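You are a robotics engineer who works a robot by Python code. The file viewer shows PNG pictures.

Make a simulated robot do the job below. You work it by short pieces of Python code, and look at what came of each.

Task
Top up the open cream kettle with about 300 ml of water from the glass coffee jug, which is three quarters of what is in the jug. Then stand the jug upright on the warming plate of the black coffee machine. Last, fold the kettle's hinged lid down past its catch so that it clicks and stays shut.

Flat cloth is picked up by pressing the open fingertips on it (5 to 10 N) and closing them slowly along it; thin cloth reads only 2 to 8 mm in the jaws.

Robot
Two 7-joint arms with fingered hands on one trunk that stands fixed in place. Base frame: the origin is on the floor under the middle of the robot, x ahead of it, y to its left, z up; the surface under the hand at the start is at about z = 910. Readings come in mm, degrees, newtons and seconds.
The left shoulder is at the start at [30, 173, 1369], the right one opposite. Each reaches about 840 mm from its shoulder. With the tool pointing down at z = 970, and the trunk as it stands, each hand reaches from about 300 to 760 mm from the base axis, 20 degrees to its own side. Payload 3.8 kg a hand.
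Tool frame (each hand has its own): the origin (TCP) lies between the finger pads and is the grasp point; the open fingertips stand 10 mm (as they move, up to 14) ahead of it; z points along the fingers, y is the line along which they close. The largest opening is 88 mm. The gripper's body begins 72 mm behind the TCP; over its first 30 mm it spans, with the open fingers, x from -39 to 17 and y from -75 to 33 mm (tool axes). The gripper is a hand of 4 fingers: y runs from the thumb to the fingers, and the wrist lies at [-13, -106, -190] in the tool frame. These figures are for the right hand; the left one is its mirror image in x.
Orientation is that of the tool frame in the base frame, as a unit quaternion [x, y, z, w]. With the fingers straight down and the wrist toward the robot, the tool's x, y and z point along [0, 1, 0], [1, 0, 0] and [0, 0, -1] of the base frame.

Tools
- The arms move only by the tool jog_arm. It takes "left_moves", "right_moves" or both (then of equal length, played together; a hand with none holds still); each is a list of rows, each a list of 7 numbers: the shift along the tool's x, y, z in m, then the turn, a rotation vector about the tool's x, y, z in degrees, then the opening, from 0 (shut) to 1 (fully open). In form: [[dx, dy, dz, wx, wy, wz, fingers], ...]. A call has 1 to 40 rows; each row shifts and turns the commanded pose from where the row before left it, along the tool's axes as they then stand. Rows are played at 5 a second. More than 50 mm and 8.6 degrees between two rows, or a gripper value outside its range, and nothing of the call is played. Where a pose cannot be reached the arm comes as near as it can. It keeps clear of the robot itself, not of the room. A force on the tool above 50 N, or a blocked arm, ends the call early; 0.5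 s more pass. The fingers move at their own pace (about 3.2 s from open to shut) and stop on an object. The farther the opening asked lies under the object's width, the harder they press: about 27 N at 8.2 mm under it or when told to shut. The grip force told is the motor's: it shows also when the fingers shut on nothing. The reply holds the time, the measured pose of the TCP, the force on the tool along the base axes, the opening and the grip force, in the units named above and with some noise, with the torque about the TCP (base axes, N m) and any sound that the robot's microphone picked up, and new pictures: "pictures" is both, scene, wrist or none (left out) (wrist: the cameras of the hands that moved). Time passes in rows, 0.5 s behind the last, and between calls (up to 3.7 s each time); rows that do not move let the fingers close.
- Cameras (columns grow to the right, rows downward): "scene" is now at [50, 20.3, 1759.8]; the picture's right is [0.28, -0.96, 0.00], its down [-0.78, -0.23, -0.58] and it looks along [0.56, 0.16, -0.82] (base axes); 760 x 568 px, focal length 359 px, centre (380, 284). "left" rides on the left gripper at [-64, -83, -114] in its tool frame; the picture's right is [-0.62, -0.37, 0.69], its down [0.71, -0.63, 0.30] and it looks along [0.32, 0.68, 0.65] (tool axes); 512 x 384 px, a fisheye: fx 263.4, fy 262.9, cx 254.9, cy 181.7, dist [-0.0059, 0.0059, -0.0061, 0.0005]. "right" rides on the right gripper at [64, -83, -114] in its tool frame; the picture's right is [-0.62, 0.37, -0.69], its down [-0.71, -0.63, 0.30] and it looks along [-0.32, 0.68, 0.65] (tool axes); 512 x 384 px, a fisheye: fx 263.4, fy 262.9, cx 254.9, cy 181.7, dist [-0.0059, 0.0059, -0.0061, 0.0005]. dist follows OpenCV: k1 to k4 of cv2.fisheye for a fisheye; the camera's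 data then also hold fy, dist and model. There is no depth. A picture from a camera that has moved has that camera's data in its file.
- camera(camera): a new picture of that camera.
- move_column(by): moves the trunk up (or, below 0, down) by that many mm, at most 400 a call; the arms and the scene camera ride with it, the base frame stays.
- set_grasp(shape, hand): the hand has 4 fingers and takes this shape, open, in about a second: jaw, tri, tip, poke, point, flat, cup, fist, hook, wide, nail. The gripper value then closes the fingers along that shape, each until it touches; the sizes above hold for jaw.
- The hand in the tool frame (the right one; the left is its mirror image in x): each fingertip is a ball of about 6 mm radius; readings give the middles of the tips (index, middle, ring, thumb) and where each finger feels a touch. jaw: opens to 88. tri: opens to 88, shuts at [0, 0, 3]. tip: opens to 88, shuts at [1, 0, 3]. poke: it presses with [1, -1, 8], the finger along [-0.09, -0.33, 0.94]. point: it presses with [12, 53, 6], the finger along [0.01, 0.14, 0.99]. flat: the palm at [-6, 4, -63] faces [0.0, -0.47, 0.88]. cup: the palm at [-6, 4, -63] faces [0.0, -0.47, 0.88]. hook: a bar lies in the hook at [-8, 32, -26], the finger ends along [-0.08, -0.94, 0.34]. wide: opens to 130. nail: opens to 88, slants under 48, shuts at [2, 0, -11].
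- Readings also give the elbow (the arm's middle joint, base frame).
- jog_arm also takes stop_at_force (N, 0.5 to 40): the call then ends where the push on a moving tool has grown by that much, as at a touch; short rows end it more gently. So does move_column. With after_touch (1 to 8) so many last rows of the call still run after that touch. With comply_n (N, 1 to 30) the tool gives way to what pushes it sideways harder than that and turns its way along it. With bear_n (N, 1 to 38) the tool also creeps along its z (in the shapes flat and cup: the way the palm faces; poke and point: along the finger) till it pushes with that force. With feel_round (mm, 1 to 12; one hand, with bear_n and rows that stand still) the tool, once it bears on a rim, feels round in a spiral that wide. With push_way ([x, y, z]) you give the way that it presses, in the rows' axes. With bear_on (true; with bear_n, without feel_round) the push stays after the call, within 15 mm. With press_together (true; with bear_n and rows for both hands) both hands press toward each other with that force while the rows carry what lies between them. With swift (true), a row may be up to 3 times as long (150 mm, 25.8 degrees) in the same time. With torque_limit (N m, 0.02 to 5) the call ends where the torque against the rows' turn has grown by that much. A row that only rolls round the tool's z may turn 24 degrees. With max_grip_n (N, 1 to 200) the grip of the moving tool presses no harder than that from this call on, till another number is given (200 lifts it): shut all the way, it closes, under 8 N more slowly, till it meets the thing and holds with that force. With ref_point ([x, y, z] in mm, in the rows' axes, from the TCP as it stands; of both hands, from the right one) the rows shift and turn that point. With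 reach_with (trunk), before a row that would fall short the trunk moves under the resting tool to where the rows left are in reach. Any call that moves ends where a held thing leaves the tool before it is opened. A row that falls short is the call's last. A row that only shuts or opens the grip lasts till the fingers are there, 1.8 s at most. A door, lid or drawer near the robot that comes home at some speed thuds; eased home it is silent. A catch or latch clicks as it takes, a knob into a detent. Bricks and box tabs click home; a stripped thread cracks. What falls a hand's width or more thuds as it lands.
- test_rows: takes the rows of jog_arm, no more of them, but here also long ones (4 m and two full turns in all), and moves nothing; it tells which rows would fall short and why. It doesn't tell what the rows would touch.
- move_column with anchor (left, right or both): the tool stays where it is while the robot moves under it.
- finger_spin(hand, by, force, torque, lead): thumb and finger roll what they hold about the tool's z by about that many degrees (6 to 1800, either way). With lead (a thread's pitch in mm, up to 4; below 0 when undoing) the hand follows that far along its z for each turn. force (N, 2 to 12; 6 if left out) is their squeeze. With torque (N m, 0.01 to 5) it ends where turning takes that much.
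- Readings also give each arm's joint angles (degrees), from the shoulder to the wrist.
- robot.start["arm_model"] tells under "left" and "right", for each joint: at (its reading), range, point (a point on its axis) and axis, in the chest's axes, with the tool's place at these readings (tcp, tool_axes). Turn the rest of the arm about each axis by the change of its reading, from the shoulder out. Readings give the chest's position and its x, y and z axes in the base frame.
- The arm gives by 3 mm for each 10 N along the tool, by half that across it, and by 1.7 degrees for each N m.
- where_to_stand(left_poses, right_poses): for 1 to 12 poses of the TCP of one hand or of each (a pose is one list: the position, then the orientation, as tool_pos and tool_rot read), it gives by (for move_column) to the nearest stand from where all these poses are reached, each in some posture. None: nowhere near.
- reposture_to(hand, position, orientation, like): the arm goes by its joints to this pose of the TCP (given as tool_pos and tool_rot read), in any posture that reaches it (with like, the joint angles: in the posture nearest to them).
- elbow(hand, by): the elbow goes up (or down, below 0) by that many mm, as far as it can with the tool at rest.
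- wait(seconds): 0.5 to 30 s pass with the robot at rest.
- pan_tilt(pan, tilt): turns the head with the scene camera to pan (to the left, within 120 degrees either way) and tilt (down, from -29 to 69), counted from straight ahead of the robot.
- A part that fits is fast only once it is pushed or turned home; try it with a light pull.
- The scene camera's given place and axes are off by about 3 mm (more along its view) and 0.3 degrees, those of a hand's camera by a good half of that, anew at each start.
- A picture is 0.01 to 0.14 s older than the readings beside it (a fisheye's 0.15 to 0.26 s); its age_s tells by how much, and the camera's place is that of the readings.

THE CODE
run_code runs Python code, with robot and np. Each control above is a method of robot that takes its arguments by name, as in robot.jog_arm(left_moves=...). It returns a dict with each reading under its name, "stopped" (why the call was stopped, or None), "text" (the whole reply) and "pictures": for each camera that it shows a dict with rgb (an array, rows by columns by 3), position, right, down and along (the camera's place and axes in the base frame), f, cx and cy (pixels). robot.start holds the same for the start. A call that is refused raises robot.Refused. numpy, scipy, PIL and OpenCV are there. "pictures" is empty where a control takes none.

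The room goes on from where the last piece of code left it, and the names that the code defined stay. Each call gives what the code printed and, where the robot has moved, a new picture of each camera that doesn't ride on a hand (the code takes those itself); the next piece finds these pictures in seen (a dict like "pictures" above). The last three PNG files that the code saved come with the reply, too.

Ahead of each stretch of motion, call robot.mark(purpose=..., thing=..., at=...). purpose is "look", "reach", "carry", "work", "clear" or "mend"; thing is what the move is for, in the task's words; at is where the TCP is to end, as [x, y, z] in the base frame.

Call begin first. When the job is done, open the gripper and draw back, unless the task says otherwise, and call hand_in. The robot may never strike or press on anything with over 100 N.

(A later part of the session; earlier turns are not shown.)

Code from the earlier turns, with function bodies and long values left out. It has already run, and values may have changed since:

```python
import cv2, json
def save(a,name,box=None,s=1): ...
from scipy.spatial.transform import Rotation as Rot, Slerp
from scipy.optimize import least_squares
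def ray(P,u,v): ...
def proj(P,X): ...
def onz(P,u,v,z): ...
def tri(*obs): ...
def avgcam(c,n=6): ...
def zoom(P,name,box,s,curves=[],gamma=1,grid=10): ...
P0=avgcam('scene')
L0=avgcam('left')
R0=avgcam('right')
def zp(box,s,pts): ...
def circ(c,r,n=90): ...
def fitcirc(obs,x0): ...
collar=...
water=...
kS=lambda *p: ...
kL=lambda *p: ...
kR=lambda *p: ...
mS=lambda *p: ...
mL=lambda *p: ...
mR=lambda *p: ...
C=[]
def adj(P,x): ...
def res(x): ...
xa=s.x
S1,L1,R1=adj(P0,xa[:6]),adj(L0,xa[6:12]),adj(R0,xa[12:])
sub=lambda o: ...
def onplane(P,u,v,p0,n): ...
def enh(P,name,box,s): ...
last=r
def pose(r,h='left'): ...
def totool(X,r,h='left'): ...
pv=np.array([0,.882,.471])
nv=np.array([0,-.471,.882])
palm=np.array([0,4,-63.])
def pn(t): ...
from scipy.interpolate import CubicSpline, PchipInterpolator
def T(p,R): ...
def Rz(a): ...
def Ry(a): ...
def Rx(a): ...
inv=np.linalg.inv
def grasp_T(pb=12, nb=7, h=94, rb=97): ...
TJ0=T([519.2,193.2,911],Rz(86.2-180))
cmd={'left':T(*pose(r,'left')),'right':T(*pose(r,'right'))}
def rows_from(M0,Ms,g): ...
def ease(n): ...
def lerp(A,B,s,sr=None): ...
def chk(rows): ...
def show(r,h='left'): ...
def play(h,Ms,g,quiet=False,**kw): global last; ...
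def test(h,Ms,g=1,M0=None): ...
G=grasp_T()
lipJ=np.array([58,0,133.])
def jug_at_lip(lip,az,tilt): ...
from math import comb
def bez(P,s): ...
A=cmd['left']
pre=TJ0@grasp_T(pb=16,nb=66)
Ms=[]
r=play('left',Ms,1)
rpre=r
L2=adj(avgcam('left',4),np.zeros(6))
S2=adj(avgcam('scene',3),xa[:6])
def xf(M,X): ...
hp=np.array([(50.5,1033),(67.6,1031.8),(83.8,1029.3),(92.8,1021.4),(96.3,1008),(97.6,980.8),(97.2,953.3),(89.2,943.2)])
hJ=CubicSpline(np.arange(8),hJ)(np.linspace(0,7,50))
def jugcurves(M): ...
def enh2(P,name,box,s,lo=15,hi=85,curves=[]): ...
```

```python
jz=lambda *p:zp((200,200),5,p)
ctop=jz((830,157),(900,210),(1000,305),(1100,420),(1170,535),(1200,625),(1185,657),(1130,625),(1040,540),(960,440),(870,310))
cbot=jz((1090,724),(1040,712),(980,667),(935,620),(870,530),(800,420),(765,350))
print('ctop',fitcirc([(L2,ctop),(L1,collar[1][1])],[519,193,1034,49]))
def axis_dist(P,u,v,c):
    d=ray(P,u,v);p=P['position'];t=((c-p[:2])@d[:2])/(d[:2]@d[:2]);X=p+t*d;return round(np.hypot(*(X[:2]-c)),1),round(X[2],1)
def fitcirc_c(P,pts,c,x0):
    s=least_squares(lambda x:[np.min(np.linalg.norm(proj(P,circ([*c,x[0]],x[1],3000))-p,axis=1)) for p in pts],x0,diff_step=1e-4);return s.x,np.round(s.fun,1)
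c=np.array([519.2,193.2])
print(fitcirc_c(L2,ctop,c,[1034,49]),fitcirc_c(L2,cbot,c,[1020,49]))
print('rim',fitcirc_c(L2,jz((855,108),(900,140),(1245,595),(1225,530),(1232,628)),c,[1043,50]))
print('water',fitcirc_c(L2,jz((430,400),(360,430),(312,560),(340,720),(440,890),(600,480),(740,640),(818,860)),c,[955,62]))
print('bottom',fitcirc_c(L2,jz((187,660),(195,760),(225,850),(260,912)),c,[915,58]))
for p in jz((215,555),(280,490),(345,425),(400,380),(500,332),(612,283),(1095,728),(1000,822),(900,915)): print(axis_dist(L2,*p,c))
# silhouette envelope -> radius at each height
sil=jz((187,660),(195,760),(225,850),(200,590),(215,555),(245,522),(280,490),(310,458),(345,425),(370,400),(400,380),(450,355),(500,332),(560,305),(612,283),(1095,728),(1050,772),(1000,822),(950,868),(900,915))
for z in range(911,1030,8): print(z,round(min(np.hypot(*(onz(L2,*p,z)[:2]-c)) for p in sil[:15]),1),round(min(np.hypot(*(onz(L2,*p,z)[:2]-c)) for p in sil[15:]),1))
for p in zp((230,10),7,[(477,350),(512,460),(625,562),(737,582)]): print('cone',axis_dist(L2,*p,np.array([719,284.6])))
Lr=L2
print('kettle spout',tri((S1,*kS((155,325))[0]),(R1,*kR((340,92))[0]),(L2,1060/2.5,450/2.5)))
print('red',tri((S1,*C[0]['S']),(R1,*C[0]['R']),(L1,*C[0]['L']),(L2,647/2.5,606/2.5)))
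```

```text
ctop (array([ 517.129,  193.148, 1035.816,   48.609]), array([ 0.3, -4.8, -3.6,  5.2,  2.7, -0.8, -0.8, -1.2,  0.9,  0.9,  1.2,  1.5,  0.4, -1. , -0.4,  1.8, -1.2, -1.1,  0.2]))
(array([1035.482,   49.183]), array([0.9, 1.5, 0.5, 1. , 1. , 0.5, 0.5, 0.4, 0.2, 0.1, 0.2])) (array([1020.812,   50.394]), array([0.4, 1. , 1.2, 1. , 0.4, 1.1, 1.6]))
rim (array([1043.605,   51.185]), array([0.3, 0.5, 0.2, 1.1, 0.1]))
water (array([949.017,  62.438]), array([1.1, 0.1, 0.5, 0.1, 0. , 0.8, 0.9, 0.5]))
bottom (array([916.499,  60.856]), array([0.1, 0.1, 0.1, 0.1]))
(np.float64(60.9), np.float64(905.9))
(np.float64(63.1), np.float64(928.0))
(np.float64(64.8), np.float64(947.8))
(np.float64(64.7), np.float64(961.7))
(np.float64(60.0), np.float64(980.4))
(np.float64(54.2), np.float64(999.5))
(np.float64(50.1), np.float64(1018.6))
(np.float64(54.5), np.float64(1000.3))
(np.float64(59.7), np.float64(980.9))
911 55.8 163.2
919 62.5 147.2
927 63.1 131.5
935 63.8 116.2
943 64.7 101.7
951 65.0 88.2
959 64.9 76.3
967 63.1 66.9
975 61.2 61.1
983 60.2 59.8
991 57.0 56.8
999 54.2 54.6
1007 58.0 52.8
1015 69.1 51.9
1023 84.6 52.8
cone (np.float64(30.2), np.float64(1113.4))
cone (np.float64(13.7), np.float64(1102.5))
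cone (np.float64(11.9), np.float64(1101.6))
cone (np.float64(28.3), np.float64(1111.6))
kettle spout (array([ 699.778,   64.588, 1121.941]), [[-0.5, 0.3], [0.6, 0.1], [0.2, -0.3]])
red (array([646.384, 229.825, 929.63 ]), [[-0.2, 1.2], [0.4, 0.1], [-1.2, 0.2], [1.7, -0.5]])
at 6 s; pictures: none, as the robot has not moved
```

```python
a=np.radians(86.2);e=np.array([np.cos(a),np.sin(a),0]);n_=np.array([-e[1],e[0],0]);p0=np.r_[c,0]
for nm,pts in [('outer',jz((75,432),(200,310),(330,185),(420,115),(500,88),(600,82),(690,115),(770,178))),('inner',jz((172,503),(300,402),(430,297),(500,248),(570,231),(640,252),(720,310)))]:
    print(nm,[(float(round((X-p0)@e,1)),float(round(X[2],1))) for X in [onplane(L2,*p,p0,n_) for p in pts]])
C[0]['M']=jz((297,212))[0]
C[5]['M']=(1060/2.5,450/2.5)
C[1]['M']=jz((1190,220))[0];C[2]['M']=jz((1217,256))[0]
C[12]['M']=zp((230,10),7,[(1132,412)])[0];C[13]['M']=zp((230,10),7,[(835,75)])[0]
C[16]['M']=(690/2.5,441/2.5)
L2raw=dict(L2);L2raw['cx']-=.5;L2raw['cy']-=.5
def adjh(P,x):
    # correction given in the camera's own axes
    A=np.array([P['right'],P['down'],P['along']]).T
    return adj(P,np.r_[A@x[:3],A@x[3:6]])
def mk(x): return dict(S=adj(P0,x[:6]),L=adjh(L0,x[6:12]),R=adjh(R0,x[12:18]),M=adjh(L2raw,x[6:12]+x[18:24]))
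def res(x):
    cams=mk(x);r=[]
    for i,c_ in enumerate(C):
        X,_=tri(*[(cams[k],*v) for k,v in c_.items()])
        for k,v in c_.items(): r+=list((proj(cams[k],X)[0]-v)/(0.4 if k!='M' else 1.0))
        if i==14:r.append((X[2]-1028)/1.)
        if i==15:r.append((X[2]-949)/1.)
        if i==10:r.append((X[2]-910)/2.)
    return np.r_[r,x/np.array([3.5]*3+[.3]*3+([2]*3+[.2]*3)*2+[.7]*3+[.1]*3)]
s=least_squares(res,np.zeros(24),loss='soft_l1');xa=s.x;print(xa.reshape(4,6));cams=mk(xa);S1,L1,R1,L2=[cams[k] for k in 'SLRM']
for c_ in C: print(tri(*[(cams[k],*v) for k,v in c_.items()]))
plate_obs=[(S1,mS((482,770),(360,672),(217,770),(335,876),(250,845),(440,850),(440,697))),(L1,mL((872,680),(720,857),(800,828),(850,765),(840,600))),(R1,mR((150,420),(482,410),(320,551),(430,510),(200,510),(420,305))),(L2,jz((230,57),(320,77),(357,35)))]
print('plate',fitcirc(plate_obs,[700,270,950,60]))
print('kettle rim',fitcirc([(S1,kS((370,257),(460,280),(520,335),(400,495),(480,483),(320,478))),(L1,kL((230,243),(130,280),(80,370),(405,370),(380,305),(370,455))),(R1,kR((560,143),(640,195),(690,265),(345,365),(420,455),(520,495)))],[640,-20,1100,55]))
print('collar',fitcirc(sub(collar),[500,180,1030,50]))
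print('water',fitcirc(sub(water),[500,180,960,60]))
print('bar in hand',pn(totool(np.array([*(c+97*e[:2]),990]),rpre)))
```

```text
outer [(106.1, 954.2), (106.5, 982.3), (106.4, 1006.3), (104.7, 1019.4), (100.1, 1027.3), (91.8, 1034.6), (80.2, 1037.8), (65.2, 1037.7)]
inner [(87.9, 950.5), (87.2, 977.3), (86.3, 1000.7), (84.8, 1011.2), (79.8, 1018.0), (70.4, 1020.7), (54.4, 1020.3)]
[[-0.508 -0.753  0.371 -0.076  0.254  0.182]
 [ 0.927  0.312  1.063 -0.061 -0.06  -0.085]
 [ 0.452  0.593 -0.006  0.02  -0.02   0.094]
 [ 0.207 -0.056 -0.118 -0.009  0.046 -0.035]]
(array([645.537, 229.154, 930.327]), [[0.0, 1.1], [-0.9, -0.2], [0.1, -0.2], [0.9, -0.5]])
(array([ 636.747,    7.545, 1072.403]), [[0.3, -0.0], [0.0, 0.3], [-0.0, -0.1], [0.0, -0.1]])
(array([ 632.717,  -13.304, 1072.001]), [[0.1, 0.3], [-0.3, -0.2], [-0.2, 0.1], [0.1, -0.3]])
(array([620.926, -12.238, 965.663]), [[0.0, -0.0], [-0.1, -0.0], [-0.1, 0.0]])
(array([626.573,  11.115, 963.137]), [[-0.0, 0.2], [-0.0, -0.2], [-0.0, -0.2]])
(array([ 699.834,   63.461, 1122.18 ]), [[-0.1, 0.1], [0.0, 0.9], [0.9, -0.1], [0.4, -0.1]])
(array([585.384, -68.743, 949.781]), [[-0.3, 0.1], [0.0, -0.2], [0.1, 0.0]])
(array([597.747, -89.204, 951.145]), [[0.1, -0.4], [0.3, 0.7], [0.3, 0.1]])
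(array([ 931.699,  151.653, 1142.619]), [[-0.3, -0.3], [0.0, -0.2], [-0.2, 0.4]])
(array([ 965.365, -204.095, 1119.927]), [[-0.1, 0.0], [0.1, 0.0]])
(array([ 328.65 , -350.305,  910.226]), [[0.0, -0.0], [-0.0, -0.0]])
(array([ 693.8  ,  -90.582, 1209.975]), [[-0.1, -0.3], [-0.2, 0.4]])
(array([ 646.039,  252.494, 1162.158]), [[0.1, 0.3], [-0.4, -0.3], [-0.2, -0.4], [-0.0, 0.4]])
(array([ 643.032,  316.876, 1162.997]), [[0.5, -0.2], [0.3, 0.5], [-0.5, -0.8]])
(array([ 518.962,  193.228, 1027.755]), [[-0.1, 0.0], [0.0, -0.2]])
(array([518.894, 193.818, 948.94 ]), [[-0.1, 0.0], [0.0, -0.1]])
(array([815.461, 198.602, 954.569]), [[-0.1, -0.3], [-0.0, -0.2], [0.1, 0.8]])
plate (array([720.632, 285.413, 948.321,  67.504]), array([-0.7, -0.2, -1.8,  0.6, -0.4,  2. , -0.4,  0.3,  1.7,  0.5, -1.5,  0.4,  0.1, -0.6, -0.2, -1.1, -2.2,  1.8,  0.2,  1.3,  0. ]))
kettle rim (array([ 695.46 ,  -15.798, 1126.205,   56.805]), array([ 0.3,  0.5, -2. , -0.9,  0.3, -1.4, -0.3,  0.6, -0.9,  0.3, -0.9,  0.5,  0.1,  0.7,  0.6, -0.2,  1.5,  1.4]))
collar (array([ 519.623,  193.34 , 1029.997,   49.116]), array([ 0.3,  0.2,  0.9, -1.4, -1.3,  0.6, -0.3, -0.3, -0.1, -0.4,  0.5,  0.5,  0.1, -0.6,  0.6,  0.1,  0.2,  1. , -0.9,  1. , -0.6]))
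water (array([518.678, 193.124, 953.536,  62.43 ]), array([ 0.6,  1.1,  0.4, -0.1, -1.1,  0. ,  0.3, -0.5, -0.6,  0.2, -0.5,  0.3, -1.3,  0.4,  0.7, -1. ,  0.7,  0.3]))
bar in hand [16.88  16.514 65.098]
at 6 s; pictures: none, as the robot has not moved
```

```python
rw=robot.wait(seconds=3);F0=np.array(rw['left_force']);print(F0,rw['left_ft_torque'],rw['left_tool_pos'])
A=cmd['left'];B=TJ0@grasp_T(pb=14,nb=12,h=89.5)
Ms=[]
for s_ in ease(8):
    M=lerp(A,B,s_);M[2,3]=A[2,3]+(B[2,3]-A[2,3])*min(1,s_*2);Ms.append(M)
r=play('left',Ms,1)
def look(h='left',n=3): return adjh(avgcam(h,n),xa[6:12] if h=='left' else xa[12:18]),adj(avgcam('scene',n),xa[:6])
L3,S3=look()
hp=np.array([(50.5,1028.5),(67.6,1029.2),(80,1028),(88,1024),(93,1018),(96.3,1005),(96.8,980.8),(97,953.3),(89.2,940)])
hJ=np.c_[-hp[:,0],0*hp[:,0],hp[:,1]-911];hJ=CubicSpline(np.arange(9),hJ)(np.linspace(0,8,50))
def jugcurves(M): return [xf(M,circ([0,0,124.3],49.2)),xf(M,hJ),xf(M,circ([0,0,110],50.4)),xf(M,lipJ),xf(M,circ([0,0,5.5],60.9))]
zoom(L3,'l.png',(0,0,512,384),2.5,jugcurves(TJ0),gamma=0.7,grid=50)
zoom(S3,'a.png',(280,240,410,360),8,jugcurves(TJ0),gamma=0.6)
```

```text
[-0.3 -0.3 -0.6] [0.01, -0.02, -0.02] [535.6, 297.2, 1007.1]
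t 10.8 stopped None
   left_tool_pos: [533.5, 241.7, 1002.2]
   left_tool_rot: [0.383, 0.592, -0.385, 0.596]
   left_force: [-0.2, -0.4, 0.5]
   left_ft_torque: [-0.01, -0.01, -0.01]
   left_opening: 39.8
   left_grip_force: 0.1
   left_shape: hook
   left_fingertips: [[-6.7, 27.0, -13.7], [8.9, 31.3, -8.3], [24.7, 27.1, -12.4], [-41.8, 41.7, -34.9]]
   left_joint angles: [69.2, 96.6, 39.2, 72.8, 64.4, 46.2, -85.2]
   left_elbow: [164.2, 422.1, 1209.2]
   left joints allow a turn about the tool's z of: [40.0, -130.0]
   chest position: [-0.0, -0.6, 1369.4]
at 11 s; pictures: scene, l.png, a.png
```

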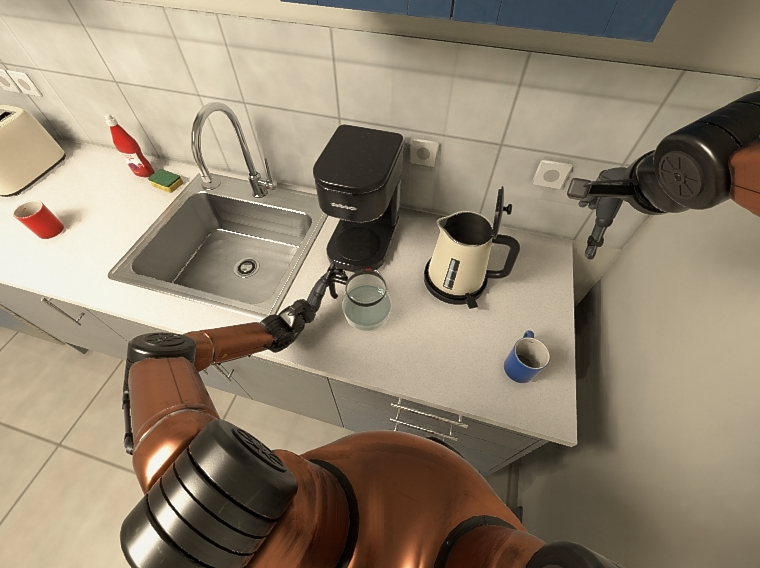

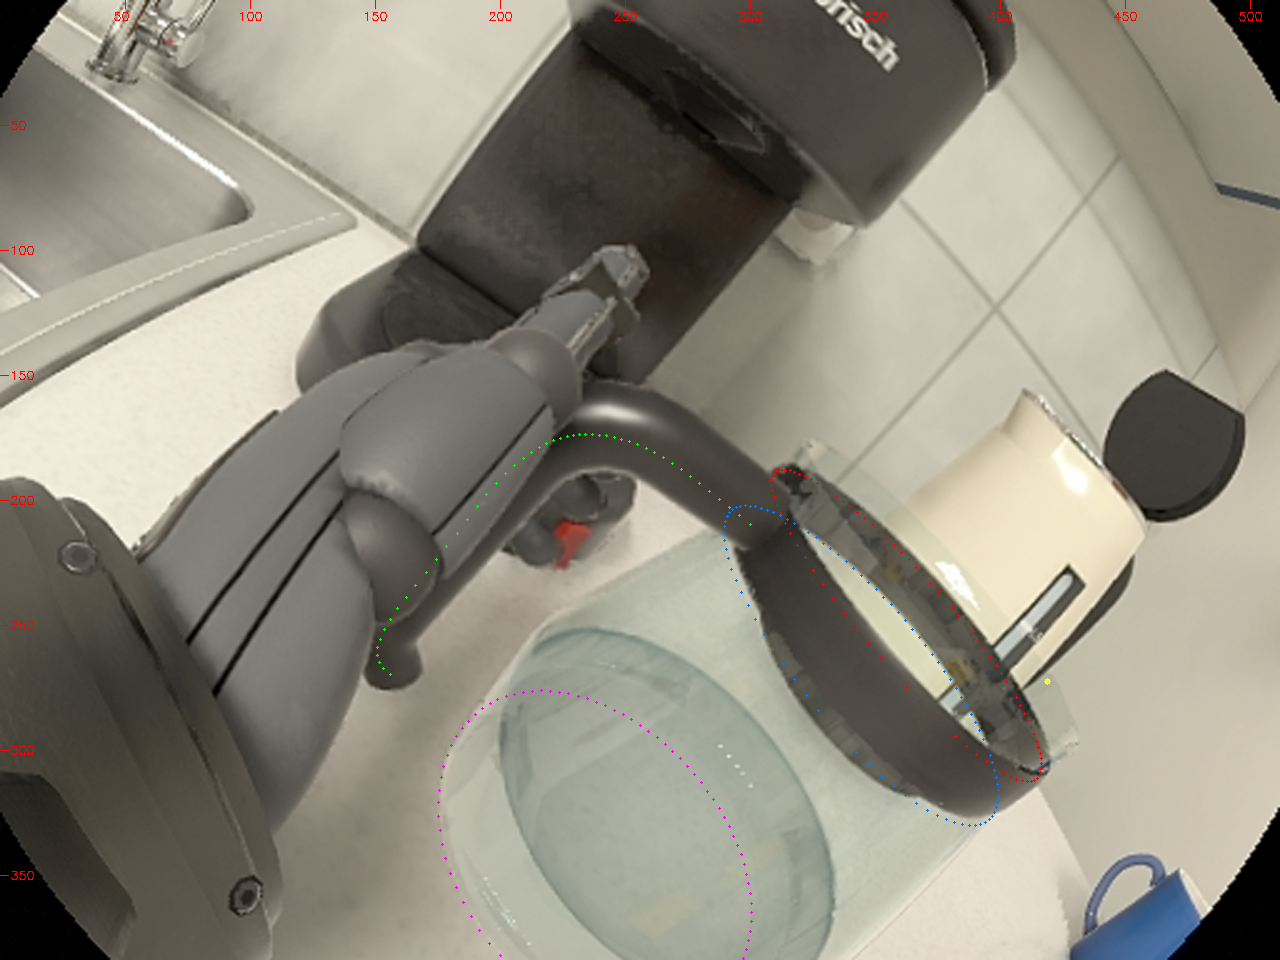

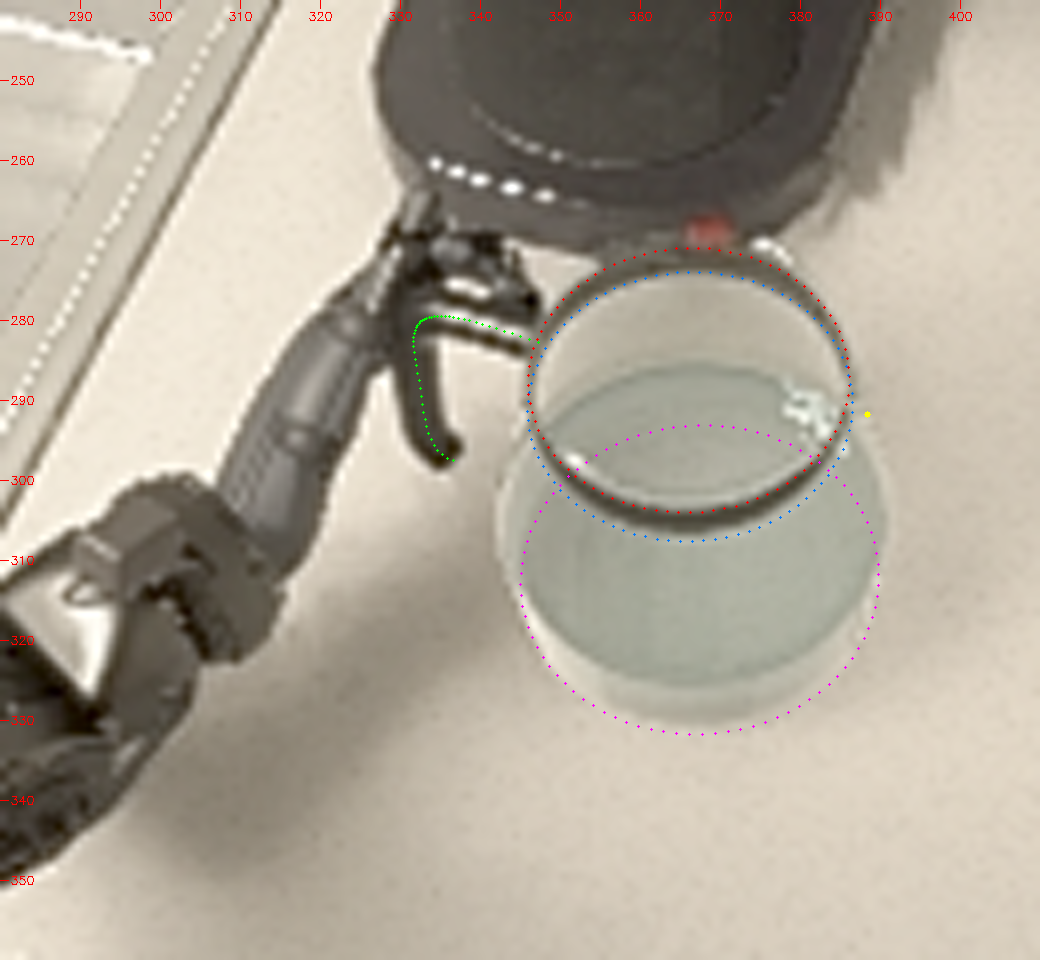

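```python
r=play('left',[cmd['left']]*4,[.88,.75,.62,.5])
print([pn(np.array(t)) for t in r['left_fingertips']])
L3,S3=look()
zoom(L3,'l.png',(0,0,512,384),2.5,jugcurves(TJ0),gamma=0.7,grid=50)
zoom(S3,'a.png',(280,240,410,360),8,jugcurves(TJ0),gamma=0.6)
```

```text
t 12.9 stopped None
   left_tool_pos: [533.4, 242.0, 1002.1]
   left_tool_rot: [0.384, 0.592, -0.384, 0.595]
   left_force: [-0.1, 0.4, 0.1]
   left_mean force: [0.08, -0.13, 0.18]
   left_ft_torque: [0.01, 0.01, -0.03]
   left_opening: 20.3
   left_grip_force: 0.1
   left_shape: hook
   left_fingertips: [[-6.8, 9.5, -28.0], [7.9, 10.1, -23.8], [23.3, 8.0, -28.0], [-40.1, 41.3, -35.7]]
   left_joint angles: [69.2, 96.6, 39.1, 72.8, 64.4, 46.2, -85.2]
   left_elbow: [164.2, 422.1, 1209.2]
   left joints allow a turn about the tool's z of: [40.0, -130.0]
   chest position: [-0.0, -0.6, 1369.3]
[array([-6.8  , 21.336, 28.279]), array([ 7.9  , 23.843, 31.701]), array([23.3  , 20.013, 28.986]), array([-40.1  ,  45.757,   6.51 ])]
at 13 s; pictures: scene, l.png, a.png
```

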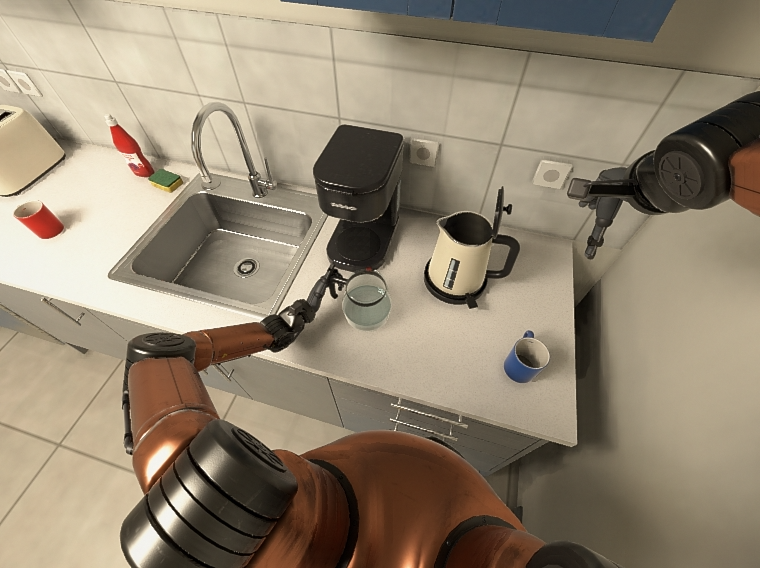

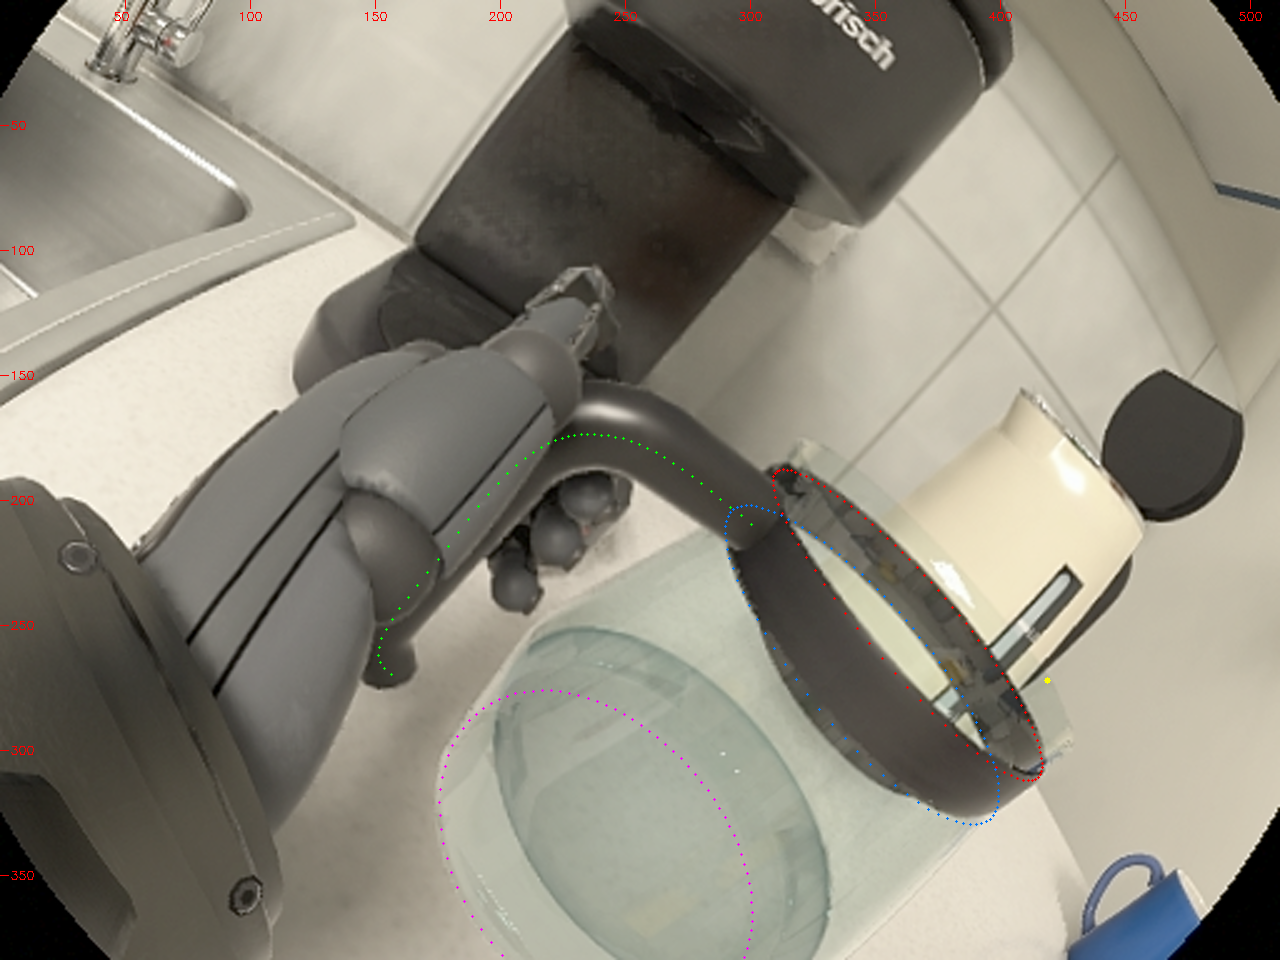

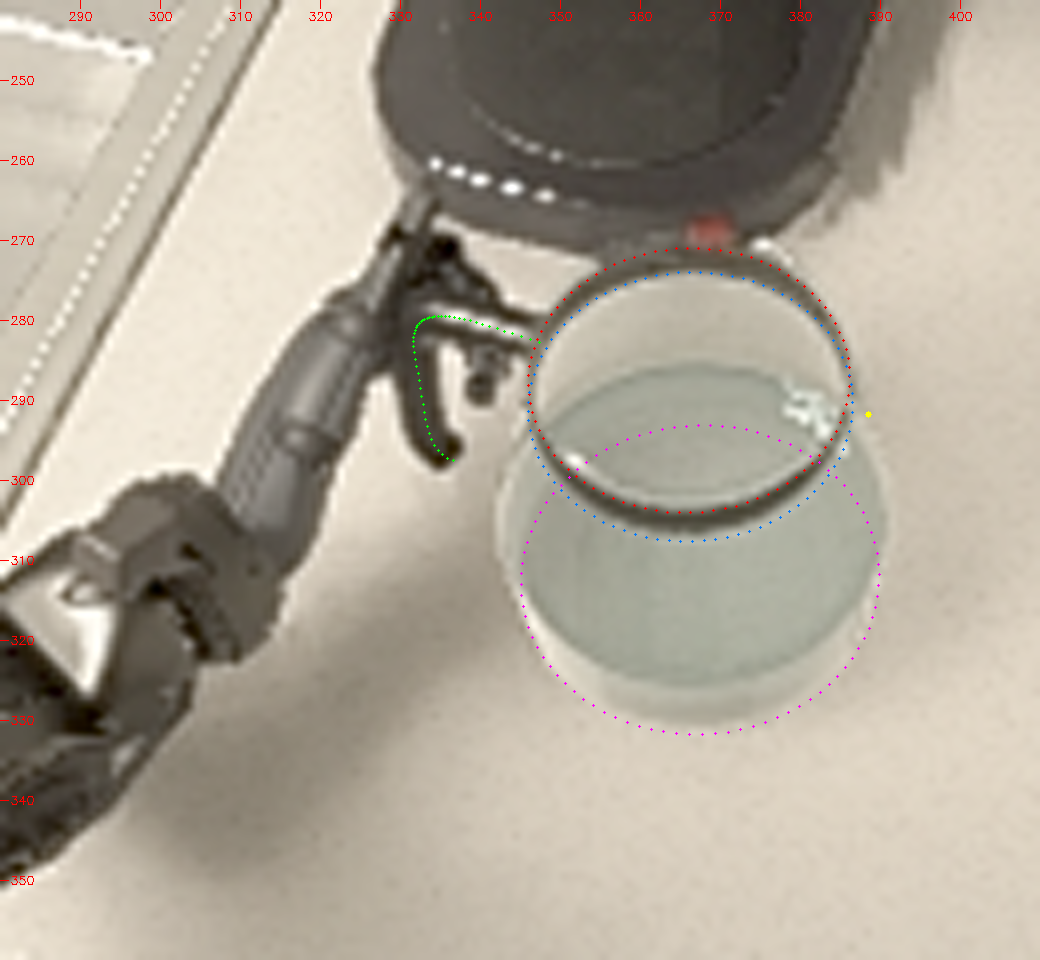

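```python
A=cmd['left'];B=TJ0@grasp_T(pb=22.5,nb=9.5,h=89.5)
Ms=[lerp(A,B,s_) for s_ in (.35,.75,1,1,1,1,1,1)]
r=play('left',Ms,[.48,.45,.4,.3,.15,0,0,0])
print([pn(np.array(t)) for t in r['left_fingertips']])
L3,S3=look()
zoom(L3,'l.png',(0,0,512,384),2.5,jugcurves(TJ0),gamma=0.7,grid=50)
zoom(S3,'a.png',(280,240,410,360),8,jugcurves(TJ0),gamma=0.6)
```

```text
t 15.5 stopped None
   left_tool_pos: [526.5, 239.7, 1002.5]
   left_tool_rot: [0.385, 0.592, -0.384, 0.595]
   left_force: [2.3, -0.2, 0.8]
   left_mean force: [1.07, 0.53, 0.34]
   left_ft_torque: [0.06, -0.05, 0.01]
   left_opening: 4.9
   left_grip_force: 27.3
   left_shape: hook
   left_fingertips: [[-5.9, 2.4, -40.0], [7.4, 2.2, -41.2], [23.7, 1.0, -42.6], [-32.9, 44.3, -36.7]]
   left_touch: [[-5.6, 6.0, -41.6], [8.1, 5.3, -43.6], [24.8, 20.6, -49.6], [-24.5, 12.5, -49.2]]
   left_joint angles: [70.5, 96.4, 39.1, 74.9, 64.5, 45.9, -86.8]
   left_elbow: [159.8, 426.9, 1210.0]
   left joints allow a turn about the tool's z of: [50.0, -140.0]
   chest position: [0.2, -0.8, 1369.4]
[array([-5.9  ,  9.422, 21.04 ]), array([ 7.4  ,  8.68 , 20.075]), array([23.7  ,  6.962, 19.406]), array([-32.9  ,  47.932,   4.215])]
at 15 s; pictures: scene, l.png, a.png
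```

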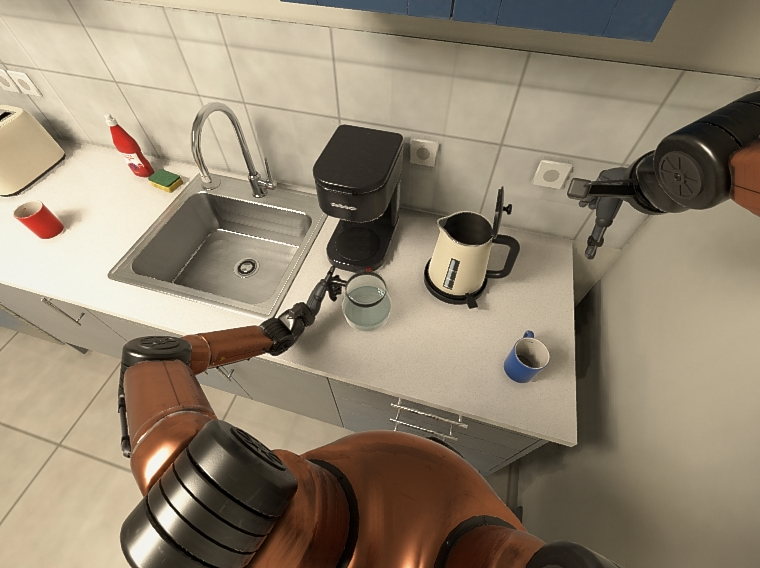

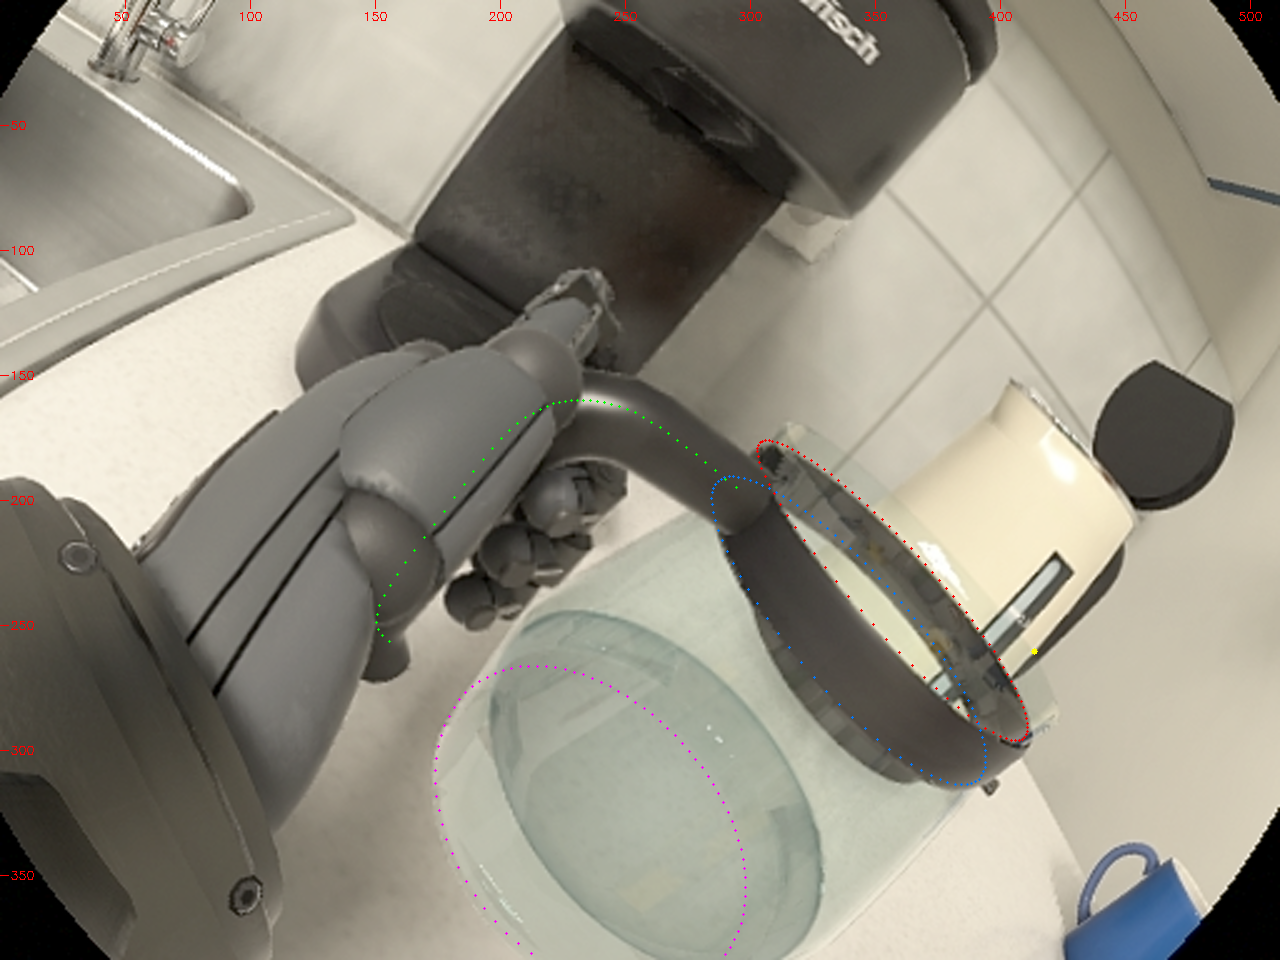

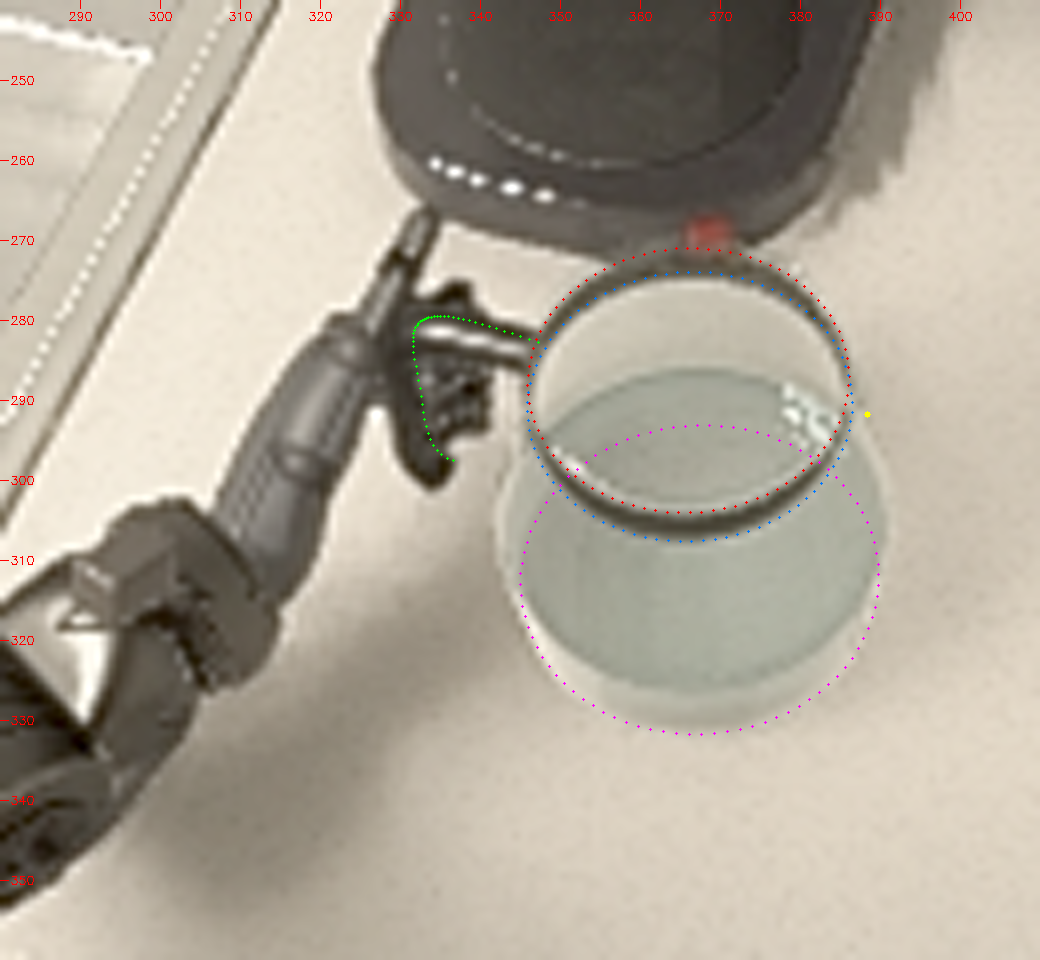

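```python
rg=r;Lg=L3
A=cmd['left'];B=A.copy();B[2,3]+=35
robot.mark(purpose='carry',thing='glass coffee jug',at=B[:3,3].tolist())
r=play('left',[lerp(A,B,s_) for s_ in ease(7)],0)
rw=robot.wait(seconds=3);show(rw)
L4,S4=look()
TJ=T(*pose(rw))@inv(T(*pose(rg)))@TJ0
zoom(L4,'l.png',(0,0,512,384),2.5,jugcurves(TJ),gamma=0.7,grid=50)
zoom(S4,'a.png',(280,230,410,350),8,jugcurves(TJ),gamma=0.6)
```

```text
t 17.4 stopped None
   left_tool_pos: [525.7, 240.7, 1036.4]
   left_tool_rot: [0.385, 0.594, -0.382, 0.594]
   left_force: [0.2, 0.4, -7.7]
   left_ft_torque: [0.19, -0.26, 0.02]
   left_opening: 0.1
   left_grip_force: 27.4
   left_shape: hook
   left_fingertips: [[-5.4, -4.6, -47.4], [9.7, -2.7, -51.4], [23.4, -1.2, -50.4], [-33.0, 43.8, -36.4]]
   left_touch: [[-6.8, -1.2, -46.6], [9.1, -0.3, -51.7], [25.3, 17.3, -56.0], -]
   left_joint angles: [73.1, 91.9, 41.9, 83.4, 67.1, 41.4, -89.9]
   left_elbow: [146.3, 444.6, 1233.1]
   left joints allow a turn about the tool's z of: [60.0, -140.0]
   chest position: [1.4, -0.3, 1367.9]
t 20.4 stopped None
   left_tool_pos: [525.6, 240.6, 1036.4]
   left_tool_rot: [0.386, 0.593, -0.381, 0.596]
   left_force: [-1.1, -0.5, -8.5]
   left_mean force: [-0.05, -0.05, -7.66]
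   left_ft_torque: [0.14, -0.33, 0.01]
   left_opening: 0.1
   left_grip_force: 27.2
   left_shape: hook
   left_fingertips: [[-6.5, -7.1, -52.4], [9.1, -4.6, -55.8], [22.3, -3.3, -54.0], [-42.3, 39.7, -35.1]]
   left_touch: [[-7.1, -4.3, -48.8], [8.2, -2.3, -54.6], [24.9, 16.9, -56.0], [-19.0, 3.1, -54.0]]
   left_joint angles: [73.0, 92.1, 41.8, 83.2, 67.0, 41.7, -89.9]
   left_elbow: [145.2, 444.8, 1230.0]
   chest position: [1.3, -0.3, 1367.9]
at 20 s; pictures: scene, l.png, a.png
```

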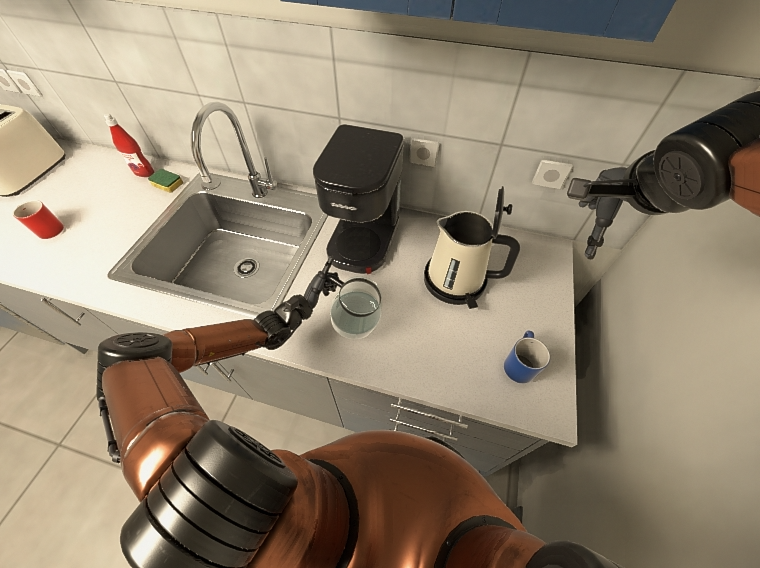

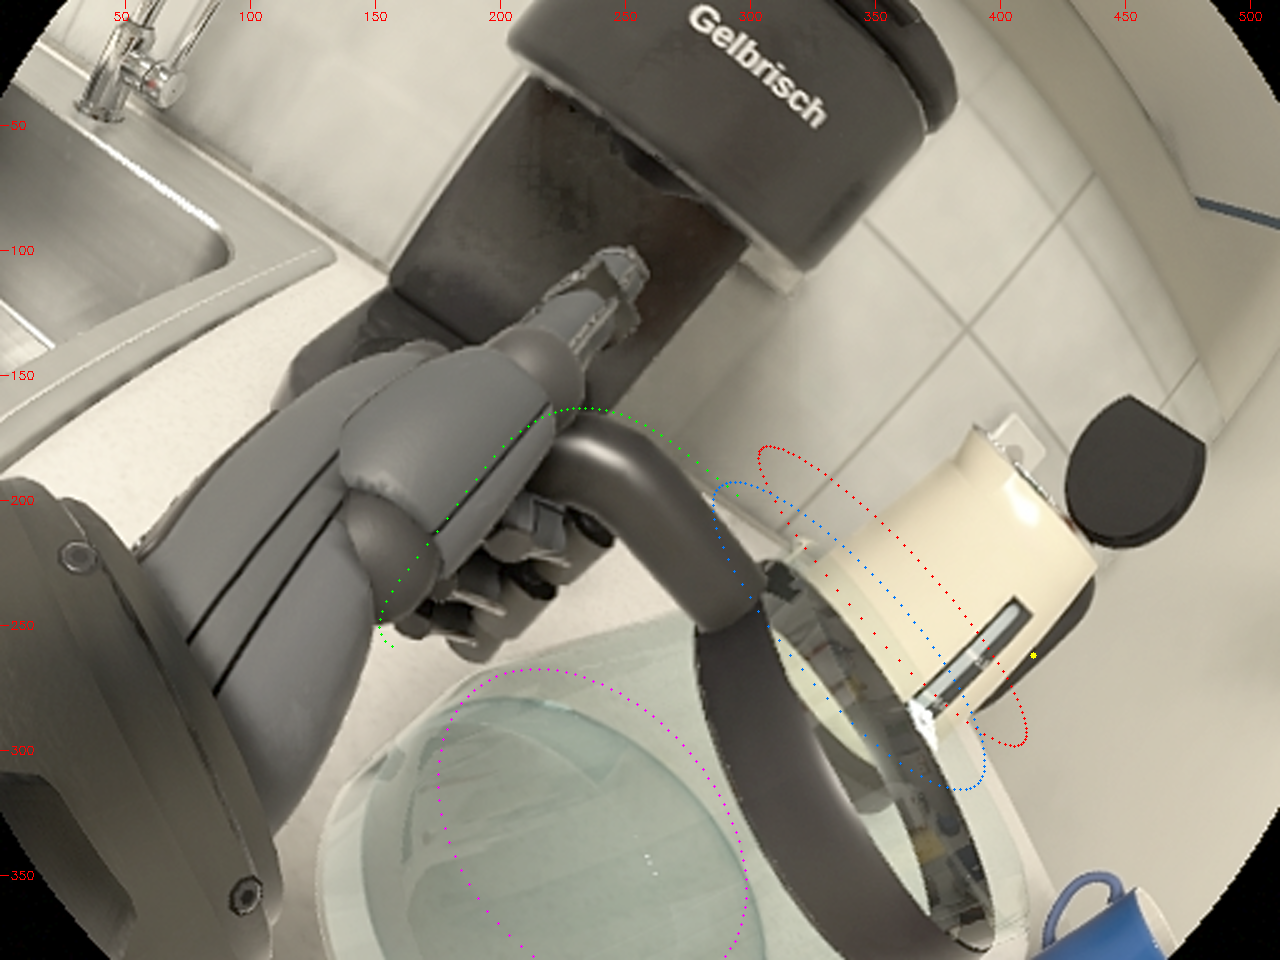

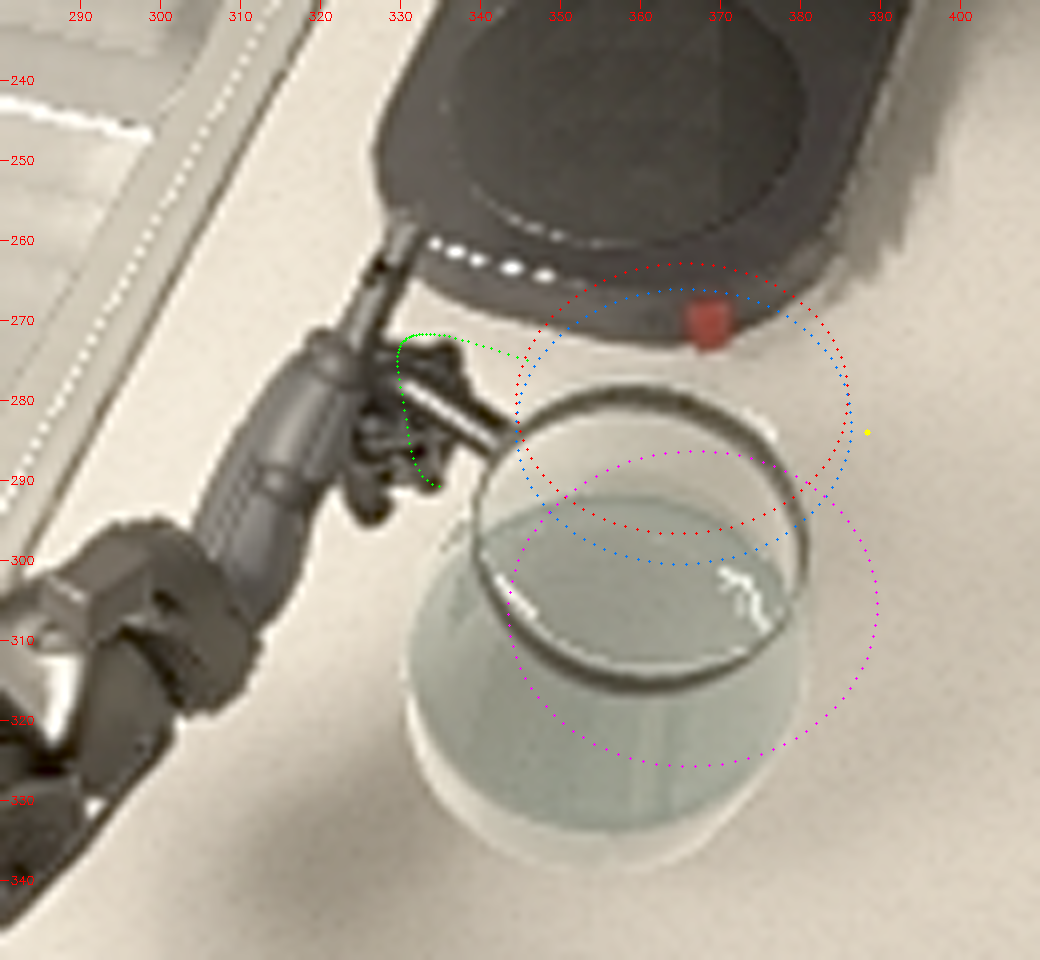

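```python
R4=adjh(avgcam('right',3),xa[12:18])
L4=adj(avgcam('left',4),np.zeros(6))
zoom(L4,'l.png',(115,150,430,384),4,gamma=0.7)
zoom(R4,'r.png',(0,70,85,190),8,gamma=0.8)
zoom(S4,'a.png',(315,265,395,345),12,gamma=0.9)
```

```text
at 20 s; pictures: l.png, r.png, a.png
```

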